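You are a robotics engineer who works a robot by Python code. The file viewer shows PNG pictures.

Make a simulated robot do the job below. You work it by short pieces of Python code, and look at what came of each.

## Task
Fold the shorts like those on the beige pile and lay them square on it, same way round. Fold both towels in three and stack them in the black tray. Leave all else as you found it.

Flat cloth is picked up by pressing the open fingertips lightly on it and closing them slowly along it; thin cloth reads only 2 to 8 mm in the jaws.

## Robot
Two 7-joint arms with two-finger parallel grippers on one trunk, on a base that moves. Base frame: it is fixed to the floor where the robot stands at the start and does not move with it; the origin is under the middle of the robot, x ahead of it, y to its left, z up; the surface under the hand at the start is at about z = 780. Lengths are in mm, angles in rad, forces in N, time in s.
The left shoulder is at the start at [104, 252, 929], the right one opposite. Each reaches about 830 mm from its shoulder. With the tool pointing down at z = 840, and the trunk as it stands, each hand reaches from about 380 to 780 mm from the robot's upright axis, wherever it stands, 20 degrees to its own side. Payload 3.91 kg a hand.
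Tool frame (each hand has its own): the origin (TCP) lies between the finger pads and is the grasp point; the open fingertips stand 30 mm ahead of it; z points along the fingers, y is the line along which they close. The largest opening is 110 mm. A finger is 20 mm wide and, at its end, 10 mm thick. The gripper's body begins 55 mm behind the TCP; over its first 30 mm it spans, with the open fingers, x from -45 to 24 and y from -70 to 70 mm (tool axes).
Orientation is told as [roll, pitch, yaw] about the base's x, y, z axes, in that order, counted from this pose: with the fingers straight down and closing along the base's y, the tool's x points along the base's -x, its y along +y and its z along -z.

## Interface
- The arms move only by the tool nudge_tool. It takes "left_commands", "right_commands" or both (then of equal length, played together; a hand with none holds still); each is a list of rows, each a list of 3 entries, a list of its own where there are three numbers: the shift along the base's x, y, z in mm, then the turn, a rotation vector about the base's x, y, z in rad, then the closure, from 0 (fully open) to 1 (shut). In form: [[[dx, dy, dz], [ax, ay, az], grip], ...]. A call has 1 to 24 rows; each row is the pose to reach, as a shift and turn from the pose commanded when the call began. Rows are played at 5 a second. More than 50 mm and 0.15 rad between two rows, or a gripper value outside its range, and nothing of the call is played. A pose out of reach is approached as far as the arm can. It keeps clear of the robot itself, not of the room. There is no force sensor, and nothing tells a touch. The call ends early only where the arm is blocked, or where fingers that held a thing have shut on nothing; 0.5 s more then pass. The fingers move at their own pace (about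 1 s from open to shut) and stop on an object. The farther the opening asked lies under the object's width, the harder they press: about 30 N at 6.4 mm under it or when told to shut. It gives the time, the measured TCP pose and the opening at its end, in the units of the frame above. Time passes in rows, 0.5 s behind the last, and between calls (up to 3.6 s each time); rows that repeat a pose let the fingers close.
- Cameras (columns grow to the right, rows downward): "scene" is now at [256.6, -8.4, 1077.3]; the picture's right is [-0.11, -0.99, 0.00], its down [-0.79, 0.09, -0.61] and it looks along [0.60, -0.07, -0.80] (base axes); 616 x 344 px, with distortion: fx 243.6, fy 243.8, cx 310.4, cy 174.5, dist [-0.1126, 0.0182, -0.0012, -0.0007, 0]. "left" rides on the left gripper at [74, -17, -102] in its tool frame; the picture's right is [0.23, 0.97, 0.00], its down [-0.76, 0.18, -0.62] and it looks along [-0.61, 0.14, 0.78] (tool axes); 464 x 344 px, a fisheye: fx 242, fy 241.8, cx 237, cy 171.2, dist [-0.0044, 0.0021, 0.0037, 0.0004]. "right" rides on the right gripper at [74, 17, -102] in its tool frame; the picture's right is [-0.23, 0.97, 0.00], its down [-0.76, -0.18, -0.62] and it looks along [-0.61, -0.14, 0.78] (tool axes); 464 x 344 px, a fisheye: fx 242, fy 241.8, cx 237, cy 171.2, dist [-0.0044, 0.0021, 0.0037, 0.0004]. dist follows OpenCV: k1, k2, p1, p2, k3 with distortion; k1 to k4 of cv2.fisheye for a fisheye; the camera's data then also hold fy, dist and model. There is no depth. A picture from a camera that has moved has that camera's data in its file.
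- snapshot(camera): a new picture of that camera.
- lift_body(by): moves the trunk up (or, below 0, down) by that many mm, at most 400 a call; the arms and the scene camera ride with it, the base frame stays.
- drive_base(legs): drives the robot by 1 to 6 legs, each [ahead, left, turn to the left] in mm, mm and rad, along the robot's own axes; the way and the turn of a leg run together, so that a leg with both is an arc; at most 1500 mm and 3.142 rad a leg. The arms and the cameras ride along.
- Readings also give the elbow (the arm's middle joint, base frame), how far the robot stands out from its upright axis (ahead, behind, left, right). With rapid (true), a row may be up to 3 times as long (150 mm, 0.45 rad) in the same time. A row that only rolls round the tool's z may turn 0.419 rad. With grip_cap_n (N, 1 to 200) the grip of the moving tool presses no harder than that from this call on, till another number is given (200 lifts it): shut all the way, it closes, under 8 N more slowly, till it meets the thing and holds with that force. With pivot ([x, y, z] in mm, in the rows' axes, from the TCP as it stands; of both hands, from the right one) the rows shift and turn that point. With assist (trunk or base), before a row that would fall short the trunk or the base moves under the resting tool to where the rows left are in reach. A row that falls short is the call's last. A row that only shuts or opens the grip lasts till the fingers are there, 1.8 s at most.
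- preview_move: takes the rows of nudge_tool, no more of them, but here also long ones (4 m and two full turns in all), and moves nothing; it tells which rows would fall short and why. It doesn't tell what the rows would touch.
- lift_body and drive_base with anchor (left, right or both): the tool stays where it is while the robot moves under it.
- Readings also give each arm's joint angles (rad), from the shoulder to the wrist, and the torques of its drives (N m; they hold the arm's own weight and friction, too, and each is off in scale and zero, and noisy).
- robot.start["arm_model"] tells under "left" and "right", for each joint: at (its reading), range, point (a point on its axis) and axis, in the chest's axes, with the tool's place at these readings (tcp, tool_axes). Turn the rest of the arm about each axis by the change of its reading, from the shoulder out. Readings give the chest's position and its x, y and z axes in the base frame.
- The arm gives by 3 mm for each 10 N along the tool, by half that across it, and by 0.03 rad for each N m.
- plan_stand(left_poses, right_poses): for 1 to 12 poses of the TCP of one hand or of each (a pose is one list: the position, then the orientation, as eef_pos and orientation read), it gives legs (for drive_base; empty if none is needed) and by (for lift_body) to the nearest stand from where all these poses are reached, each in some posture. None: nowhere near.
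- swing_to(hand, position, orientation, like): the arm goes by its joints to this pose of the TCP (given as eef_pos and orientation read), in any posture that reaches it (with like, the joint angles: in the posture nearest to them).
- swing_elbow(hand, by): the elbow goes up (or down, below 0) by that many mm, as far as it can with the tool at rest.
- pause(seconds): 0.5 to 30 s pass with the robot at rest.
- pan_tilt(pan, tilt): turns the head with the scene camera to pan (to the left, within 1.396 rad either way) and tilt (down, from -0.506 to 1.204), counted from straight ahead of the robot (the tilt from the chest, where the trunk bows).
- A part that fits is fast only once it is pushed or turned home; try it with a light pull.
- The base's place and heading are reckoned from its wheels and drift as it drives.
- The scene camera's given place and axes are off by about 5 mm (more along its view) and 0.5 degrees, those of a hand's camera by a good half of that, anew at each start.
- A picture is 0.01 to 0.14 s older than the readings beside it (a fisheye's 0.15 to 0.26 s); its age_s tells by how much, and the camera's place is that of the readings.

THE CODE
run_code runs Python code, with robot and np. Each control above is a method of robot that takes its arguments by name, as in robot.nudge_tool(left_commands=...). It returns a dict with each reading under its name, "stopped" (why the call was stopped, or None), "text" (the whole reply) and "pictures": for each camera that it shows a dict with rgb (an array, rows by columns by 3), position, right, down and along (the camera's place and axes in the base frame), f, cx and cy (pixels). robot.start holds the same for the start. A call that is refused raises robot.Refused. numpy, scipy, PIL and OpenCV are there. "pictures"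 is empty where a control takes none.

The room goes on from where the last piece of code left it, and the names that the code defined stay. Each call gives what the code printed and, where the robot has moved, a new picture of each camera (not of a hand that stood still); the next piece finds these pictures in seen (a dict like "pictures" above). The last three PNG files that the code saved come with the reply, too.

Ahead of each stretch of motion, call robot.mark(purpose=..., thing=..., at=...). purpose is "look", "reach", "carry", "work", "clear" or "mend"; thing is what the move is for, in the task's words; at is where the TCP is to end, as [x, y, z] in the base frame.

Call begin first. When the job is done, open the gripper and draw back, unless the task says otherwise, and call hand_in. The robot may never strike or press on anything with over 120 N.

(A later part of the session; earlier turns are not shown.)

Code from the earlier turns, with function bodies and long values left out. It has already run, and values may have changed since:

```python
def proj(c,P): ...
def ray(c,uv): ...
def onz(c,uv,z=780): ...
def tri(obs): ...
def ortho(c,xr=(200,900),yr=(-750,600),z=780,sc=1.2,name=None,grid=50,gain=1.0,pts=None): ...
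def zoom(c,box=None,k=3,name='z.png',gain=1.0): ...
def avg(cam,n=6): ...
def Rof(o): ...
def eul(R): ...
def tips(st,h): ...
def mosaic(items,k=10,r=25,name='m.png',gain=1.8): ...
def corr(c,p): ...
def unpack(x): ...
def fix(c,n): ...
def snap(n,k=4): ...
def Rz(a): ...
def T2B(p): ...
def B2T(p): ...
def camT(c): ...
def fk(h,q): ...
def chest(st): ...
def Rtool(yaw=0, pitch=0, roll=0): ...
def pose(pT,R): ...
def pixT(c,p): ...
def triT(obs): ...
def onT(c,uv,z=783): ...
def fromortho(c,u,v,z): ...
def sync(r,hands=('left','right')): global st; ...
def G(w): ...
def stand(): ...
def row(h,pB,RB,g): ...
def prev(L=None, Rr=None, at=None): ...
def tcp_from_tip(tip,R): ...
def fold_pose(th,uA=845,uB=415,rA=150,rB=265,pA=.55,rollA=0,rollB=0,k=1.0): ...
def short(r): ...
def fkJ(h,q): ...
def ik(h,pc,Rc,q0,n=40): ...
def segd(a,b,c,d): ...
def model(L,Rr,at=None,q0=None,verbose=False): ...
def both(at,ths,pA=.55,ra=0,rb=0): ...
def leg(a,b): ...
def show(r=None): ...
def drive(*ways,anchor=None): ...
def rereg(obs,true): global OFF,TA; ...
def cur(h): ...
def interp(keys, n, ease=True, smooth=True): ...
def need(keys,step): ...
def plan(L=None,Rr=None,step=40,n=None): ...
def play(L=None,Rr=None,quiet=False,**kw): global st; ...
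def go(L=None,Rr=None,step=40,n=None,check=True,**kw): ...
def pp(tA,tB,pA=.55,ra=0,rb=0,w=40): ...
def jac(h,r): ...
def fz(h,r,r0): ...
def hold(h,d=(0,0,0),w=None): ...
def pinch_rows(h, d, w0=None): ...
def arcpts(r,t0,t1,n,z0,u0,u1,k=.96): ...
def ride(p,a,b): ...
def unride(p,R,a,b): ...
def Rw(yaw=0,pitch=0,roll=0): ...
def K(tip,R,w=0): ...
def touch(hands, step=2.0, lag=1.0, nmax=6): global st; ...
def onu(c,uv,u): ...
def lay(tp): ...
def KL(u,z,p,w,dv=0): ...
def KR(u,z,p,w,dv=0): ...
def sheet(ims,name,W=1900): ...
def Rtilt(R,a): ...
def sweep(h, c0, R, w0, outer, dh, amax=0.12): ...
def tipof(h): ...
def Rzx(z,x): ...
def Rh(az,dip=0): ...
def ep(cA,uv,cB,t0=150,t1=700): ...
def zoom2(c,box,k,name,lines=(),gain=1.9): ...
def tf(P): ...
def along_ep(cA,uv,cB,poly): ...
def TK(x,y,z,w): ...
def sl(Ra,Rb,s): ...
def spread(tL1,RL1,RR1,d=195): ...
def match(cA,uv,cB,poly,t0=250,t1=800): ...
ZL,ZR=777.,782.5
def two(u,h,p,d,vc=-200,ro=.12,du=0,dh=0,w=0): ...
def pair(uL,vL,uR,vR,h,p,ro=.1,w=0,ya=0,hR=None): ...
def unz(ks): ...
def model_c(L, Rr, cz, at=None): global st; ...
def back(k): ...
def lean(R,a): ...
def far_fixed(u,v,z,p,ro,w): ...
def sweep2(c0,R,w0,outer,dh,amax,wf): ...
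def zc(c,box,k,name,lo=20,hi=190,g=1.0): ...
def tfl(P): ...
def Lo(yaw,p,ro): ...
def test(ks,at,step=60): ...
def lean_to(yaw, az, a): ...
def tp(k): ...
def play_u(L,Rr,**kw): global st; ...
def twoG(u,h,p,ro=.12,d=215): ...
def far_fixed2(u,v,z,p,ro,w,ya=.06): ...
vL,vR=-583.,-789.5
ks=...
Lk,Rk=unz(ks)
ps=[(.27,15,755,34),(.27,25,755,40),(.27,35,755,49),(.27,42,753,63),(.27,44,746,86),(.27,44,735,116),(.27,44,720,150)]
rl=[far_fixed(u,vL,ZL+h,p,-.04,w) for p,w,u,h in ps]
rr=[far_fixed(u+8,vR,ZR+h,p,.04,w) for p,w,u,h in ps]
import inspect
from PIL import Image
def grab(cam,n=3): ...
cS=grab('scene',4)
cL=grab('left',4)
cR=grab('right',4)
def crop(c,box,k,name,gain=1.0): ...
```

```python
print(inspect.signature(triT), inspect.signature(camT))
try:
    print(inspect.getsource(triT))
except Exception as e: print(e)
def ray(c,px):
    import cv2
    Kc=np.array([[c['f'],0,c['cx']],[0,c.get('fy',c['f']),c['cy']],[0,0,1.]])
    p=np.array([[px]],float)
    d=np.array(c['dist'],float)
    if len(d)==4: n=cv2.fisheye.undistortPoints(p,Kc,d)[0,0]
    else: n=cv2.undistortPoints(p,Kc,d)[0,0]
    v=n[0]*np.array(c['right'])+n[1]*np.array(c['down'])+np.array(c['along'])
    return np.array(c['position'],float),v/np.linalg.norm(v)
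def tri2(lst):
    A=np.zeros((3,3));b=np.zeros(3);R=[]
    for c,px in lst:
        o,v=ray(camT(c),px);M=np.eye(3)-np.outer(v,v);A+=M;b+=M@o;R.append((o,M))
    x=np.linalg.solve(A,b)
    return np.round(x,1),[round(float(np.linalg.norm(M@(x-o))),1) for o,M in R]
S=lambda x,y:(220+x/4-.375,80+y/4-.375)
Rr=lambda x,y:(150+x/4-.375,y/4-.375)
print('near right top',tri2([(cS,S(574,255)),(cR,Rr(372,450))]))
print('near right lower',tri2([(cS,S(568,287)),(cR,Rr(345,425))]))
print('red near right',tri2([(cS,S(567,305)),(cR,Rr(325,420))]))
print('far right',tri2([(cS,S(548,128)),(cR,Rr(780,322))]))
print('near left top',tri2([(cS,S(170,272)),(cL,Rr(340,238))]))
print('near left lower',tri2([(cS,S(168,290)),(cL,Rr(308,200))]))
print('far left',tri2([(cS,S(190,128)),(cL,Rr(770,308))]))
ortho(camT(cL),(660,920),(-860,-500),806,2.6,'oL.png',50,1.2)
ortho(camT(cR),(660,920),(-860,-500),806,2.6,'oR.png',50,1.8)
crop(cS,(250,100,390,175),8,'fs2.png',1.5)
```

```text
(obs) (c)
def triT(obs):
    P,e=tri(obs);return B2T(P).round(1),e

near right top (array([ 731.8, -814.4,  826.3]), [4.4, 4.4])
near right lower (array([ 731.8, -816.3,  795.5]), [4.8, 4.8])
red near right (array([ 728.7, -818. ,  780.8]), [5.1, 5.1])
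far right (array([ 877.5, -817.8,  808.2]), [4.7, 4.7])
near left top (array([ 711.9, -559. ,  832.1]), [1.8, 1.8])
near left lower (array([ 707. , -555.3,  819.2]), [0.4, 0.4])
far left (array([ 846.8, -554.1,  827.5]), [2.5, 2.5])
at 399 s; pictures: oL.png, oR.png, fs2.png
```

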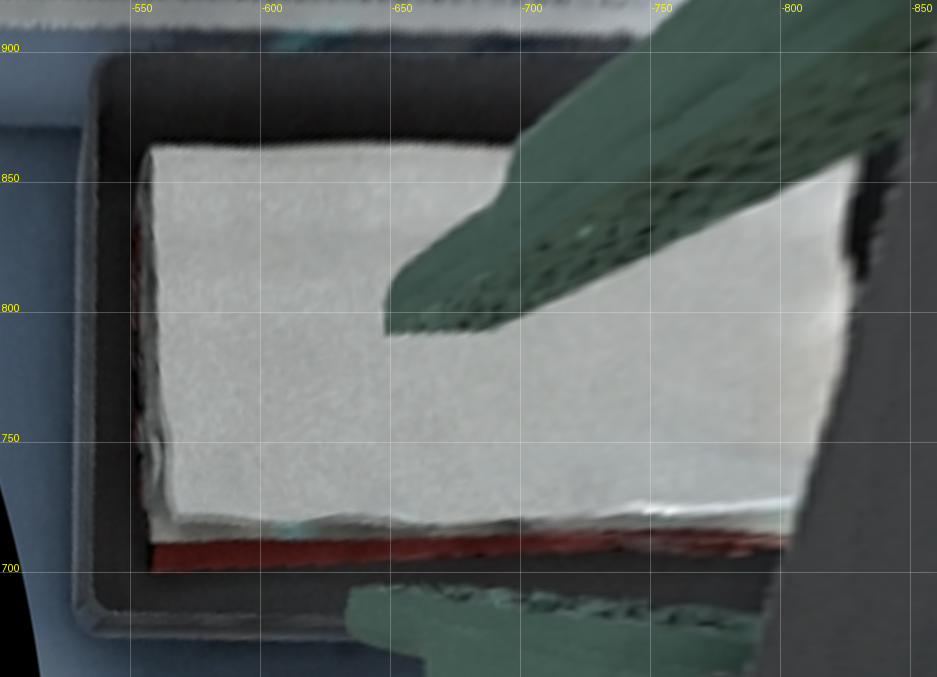

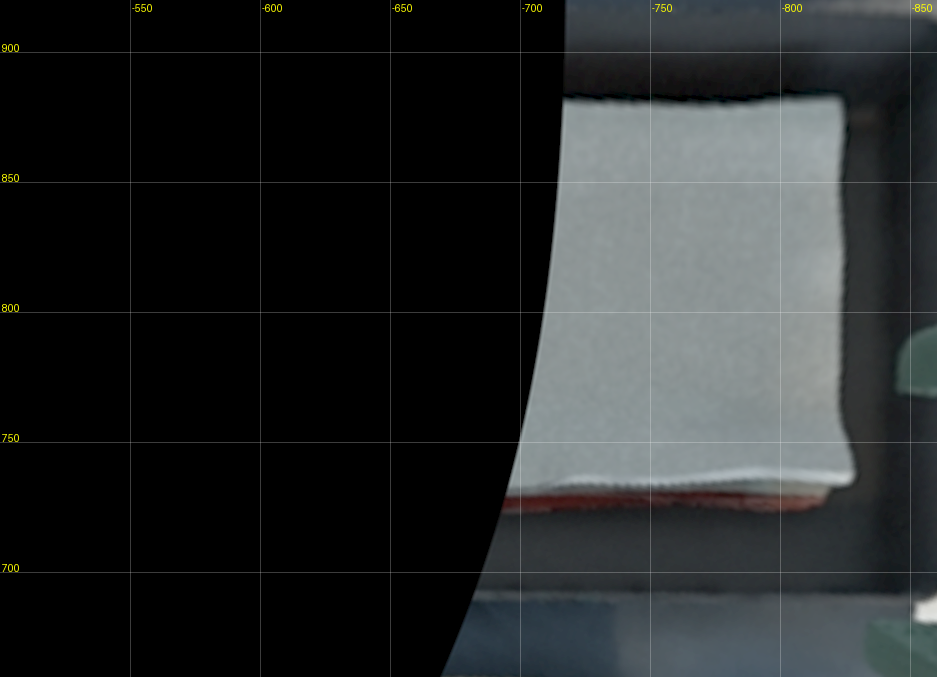

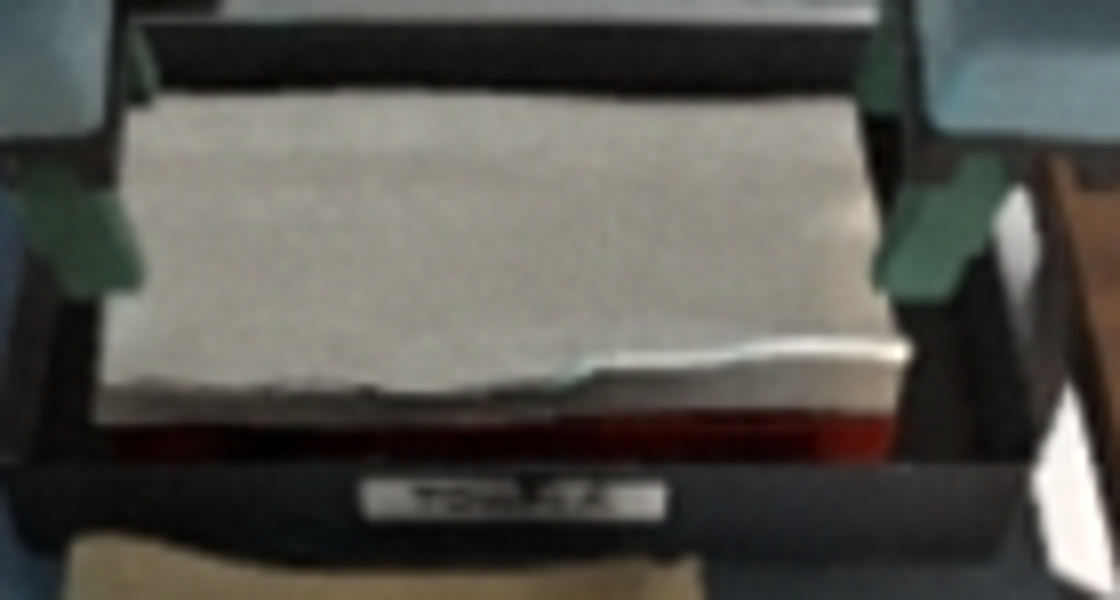

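```python
c0=robot.start['pictures']['scene']
Image.fromarray(c0['rgb']).resize((1232,688),Image.BICUBIC).save('s0.png')
Image.fromarray(cS['rgb']).resize((1232,688),Image.BICUBIC).save('s1.png')
ortho(camT(cS),(300,920),(-950,-450),820,1.6,'oS.png',50,1.4)
```

```text
at 399 s; pictures: s0.png, s1.png, oS.png
```

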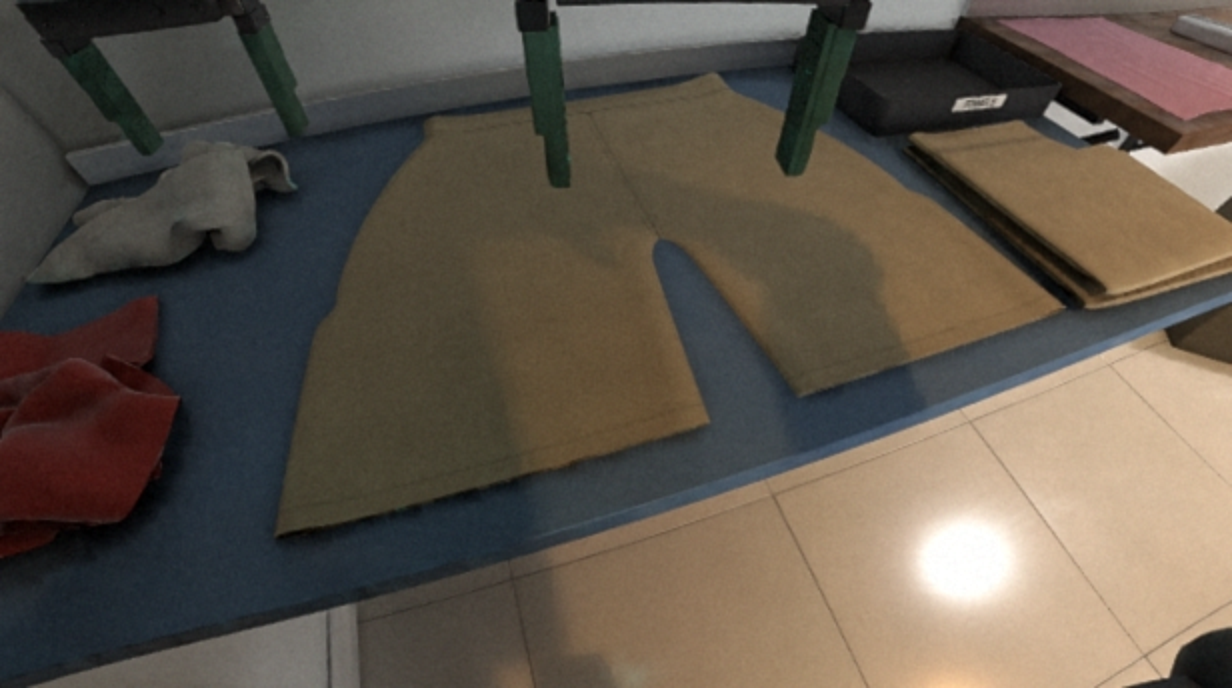

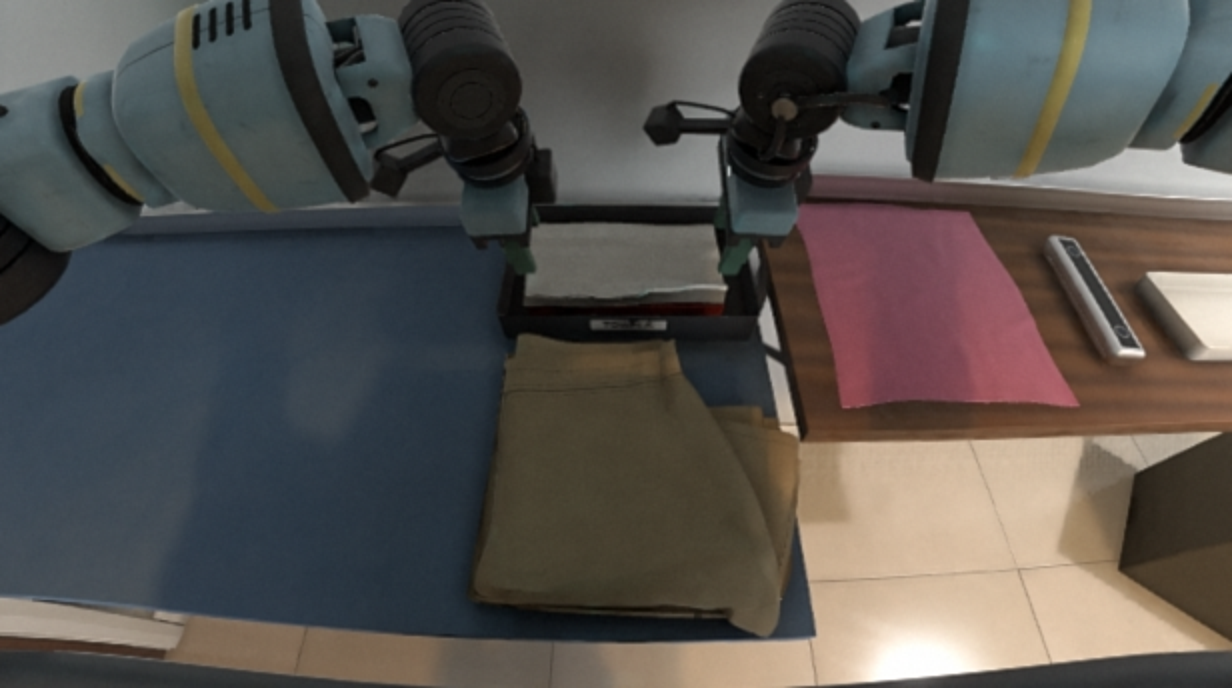

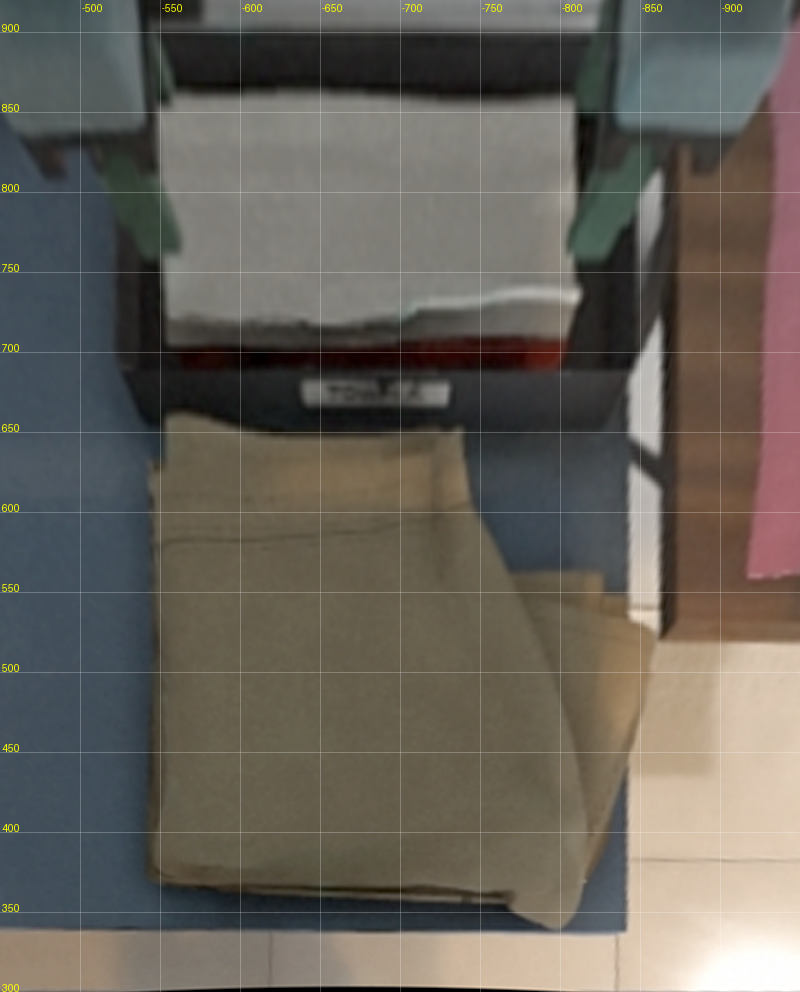

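```python
d=np.array(T2B(np.array([645.,-675,1010])))-np.array(T2B(np.array([700.,-675,945])))
rows=[[list(map(float,d*f)),[0,0,0],g] for f,g in ((.3,.4),(.65,.2),(.9,.05),(1,0))]
pv=robot.preview_move(left_commands=rows,right_commands=rows);print(pv['text'][:600])
if 'short' not in pv['text'][:300] or 'no row' in pv['text'][:300].lower():
    robot.mark(purpose='clear',thing='towels in the black tray',at=list(map(float,np.array(T2B(rr[-1][0]))+d)))
    r=robot.nudge_tool(left_commands=rows,right_commands=rows);print(r['stopped'],r['text'][:500])
```

```text
every row is in reach
None clock: 400.7
left_eef_pos: [737.5, -459.3, 1014.8]
left_orientation: [0.274, -0.037, -1.386]
left_gripper_width: 109.7
left_joint angles: [2.232, 0.515, -1.534, 1.833, 1.484, -1.546, -0.243]
left_joint torques: [19.69, 0.48, 8.1, -0.83, 0.04, 0.07, -0.1]
left_elbow: [531.9, -196.2, 1169.0]
right_eef_pos: [783.7, -662.8, 1020.8]
right_orientation: [0.276, 0.042, -1.388]
right_gripper_width: 109.7
right_joint angles: [2.532, 0.529, -1.902, 1.824, -1.452, 1.267, -0.312]
right_joint torques: [18.22,
at 401 s; pictures: scene, right, left
```

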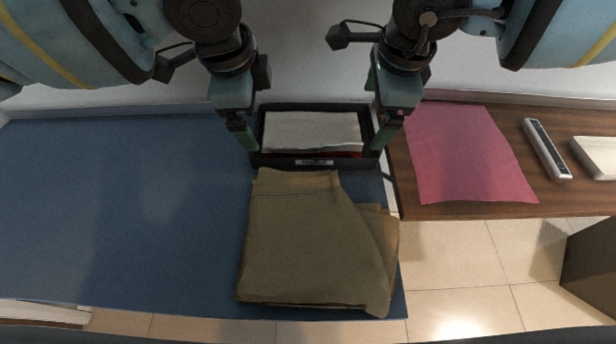

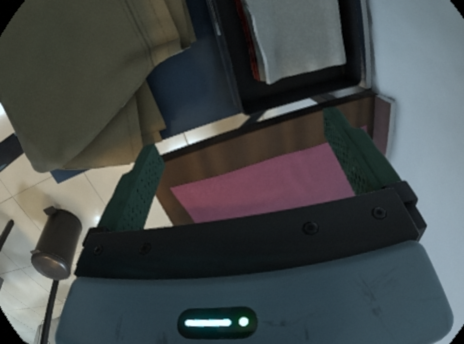

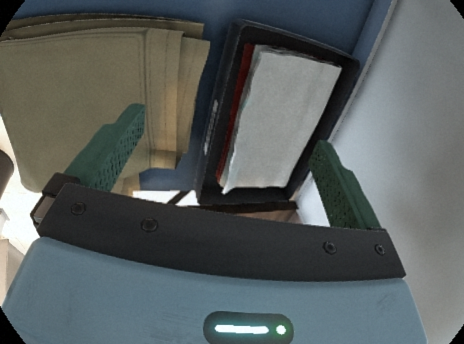

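```python
cL=grab('left',4);cR=grab('right',4)
crop(cL,(0,0,380,220),3,'fl.png',1.3)
crop(cR,(0,0,260,200),4,'fr.png',2.0)
ortho(camT(cL),(330,920),(-900,-500),825,1.8,'oL.png',50,1.3)
```

```text
at 401 s; pictures: fl.png, fr.png, oL.png
```

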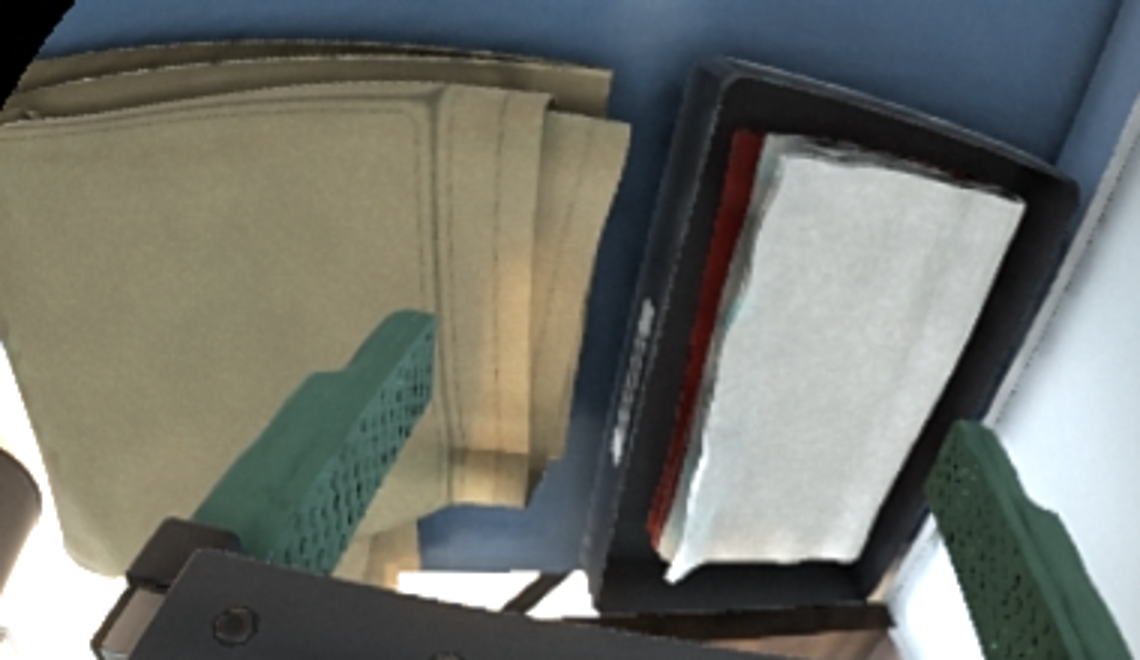

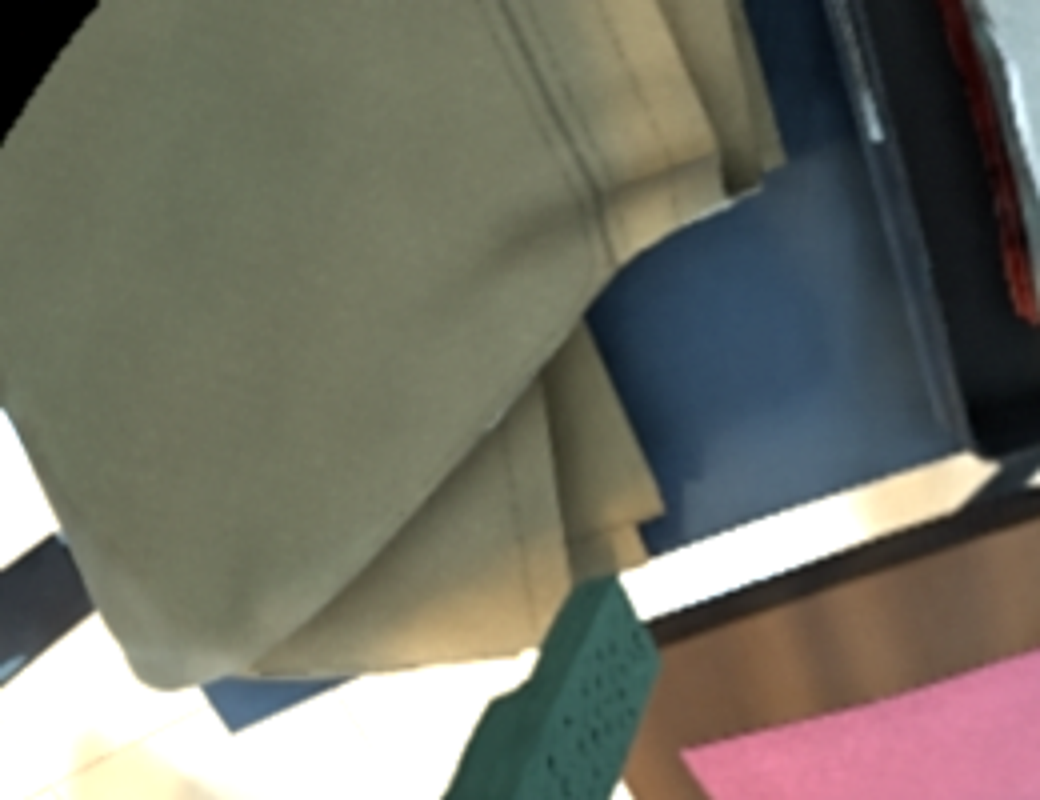

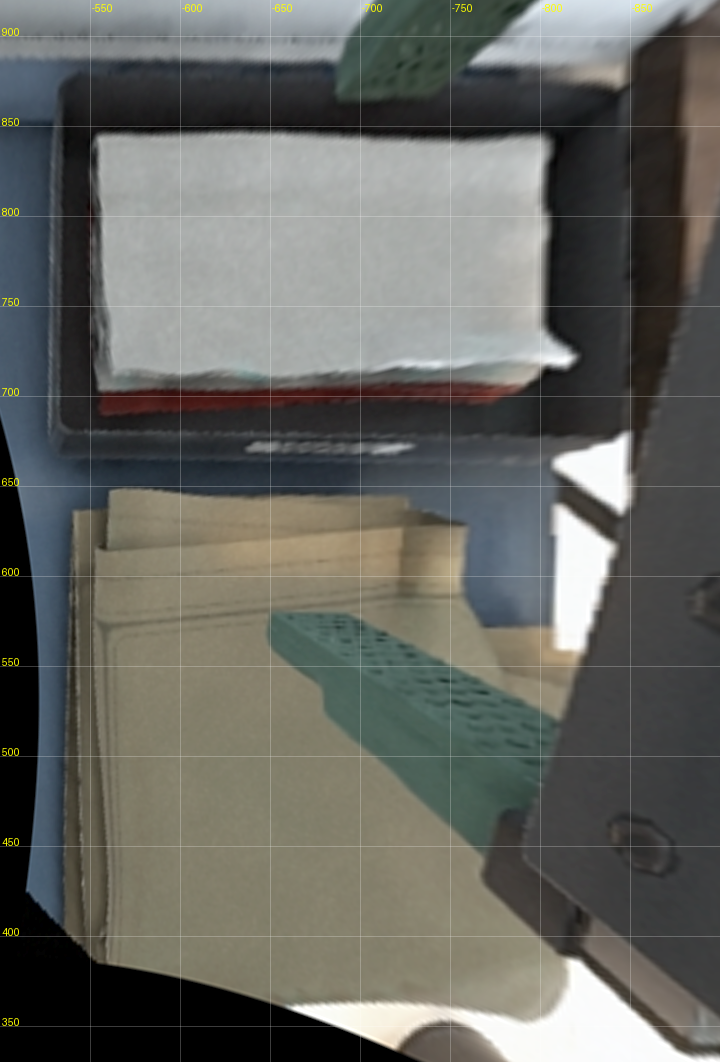

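Request:
hand_in()

```text
Handed in.
```

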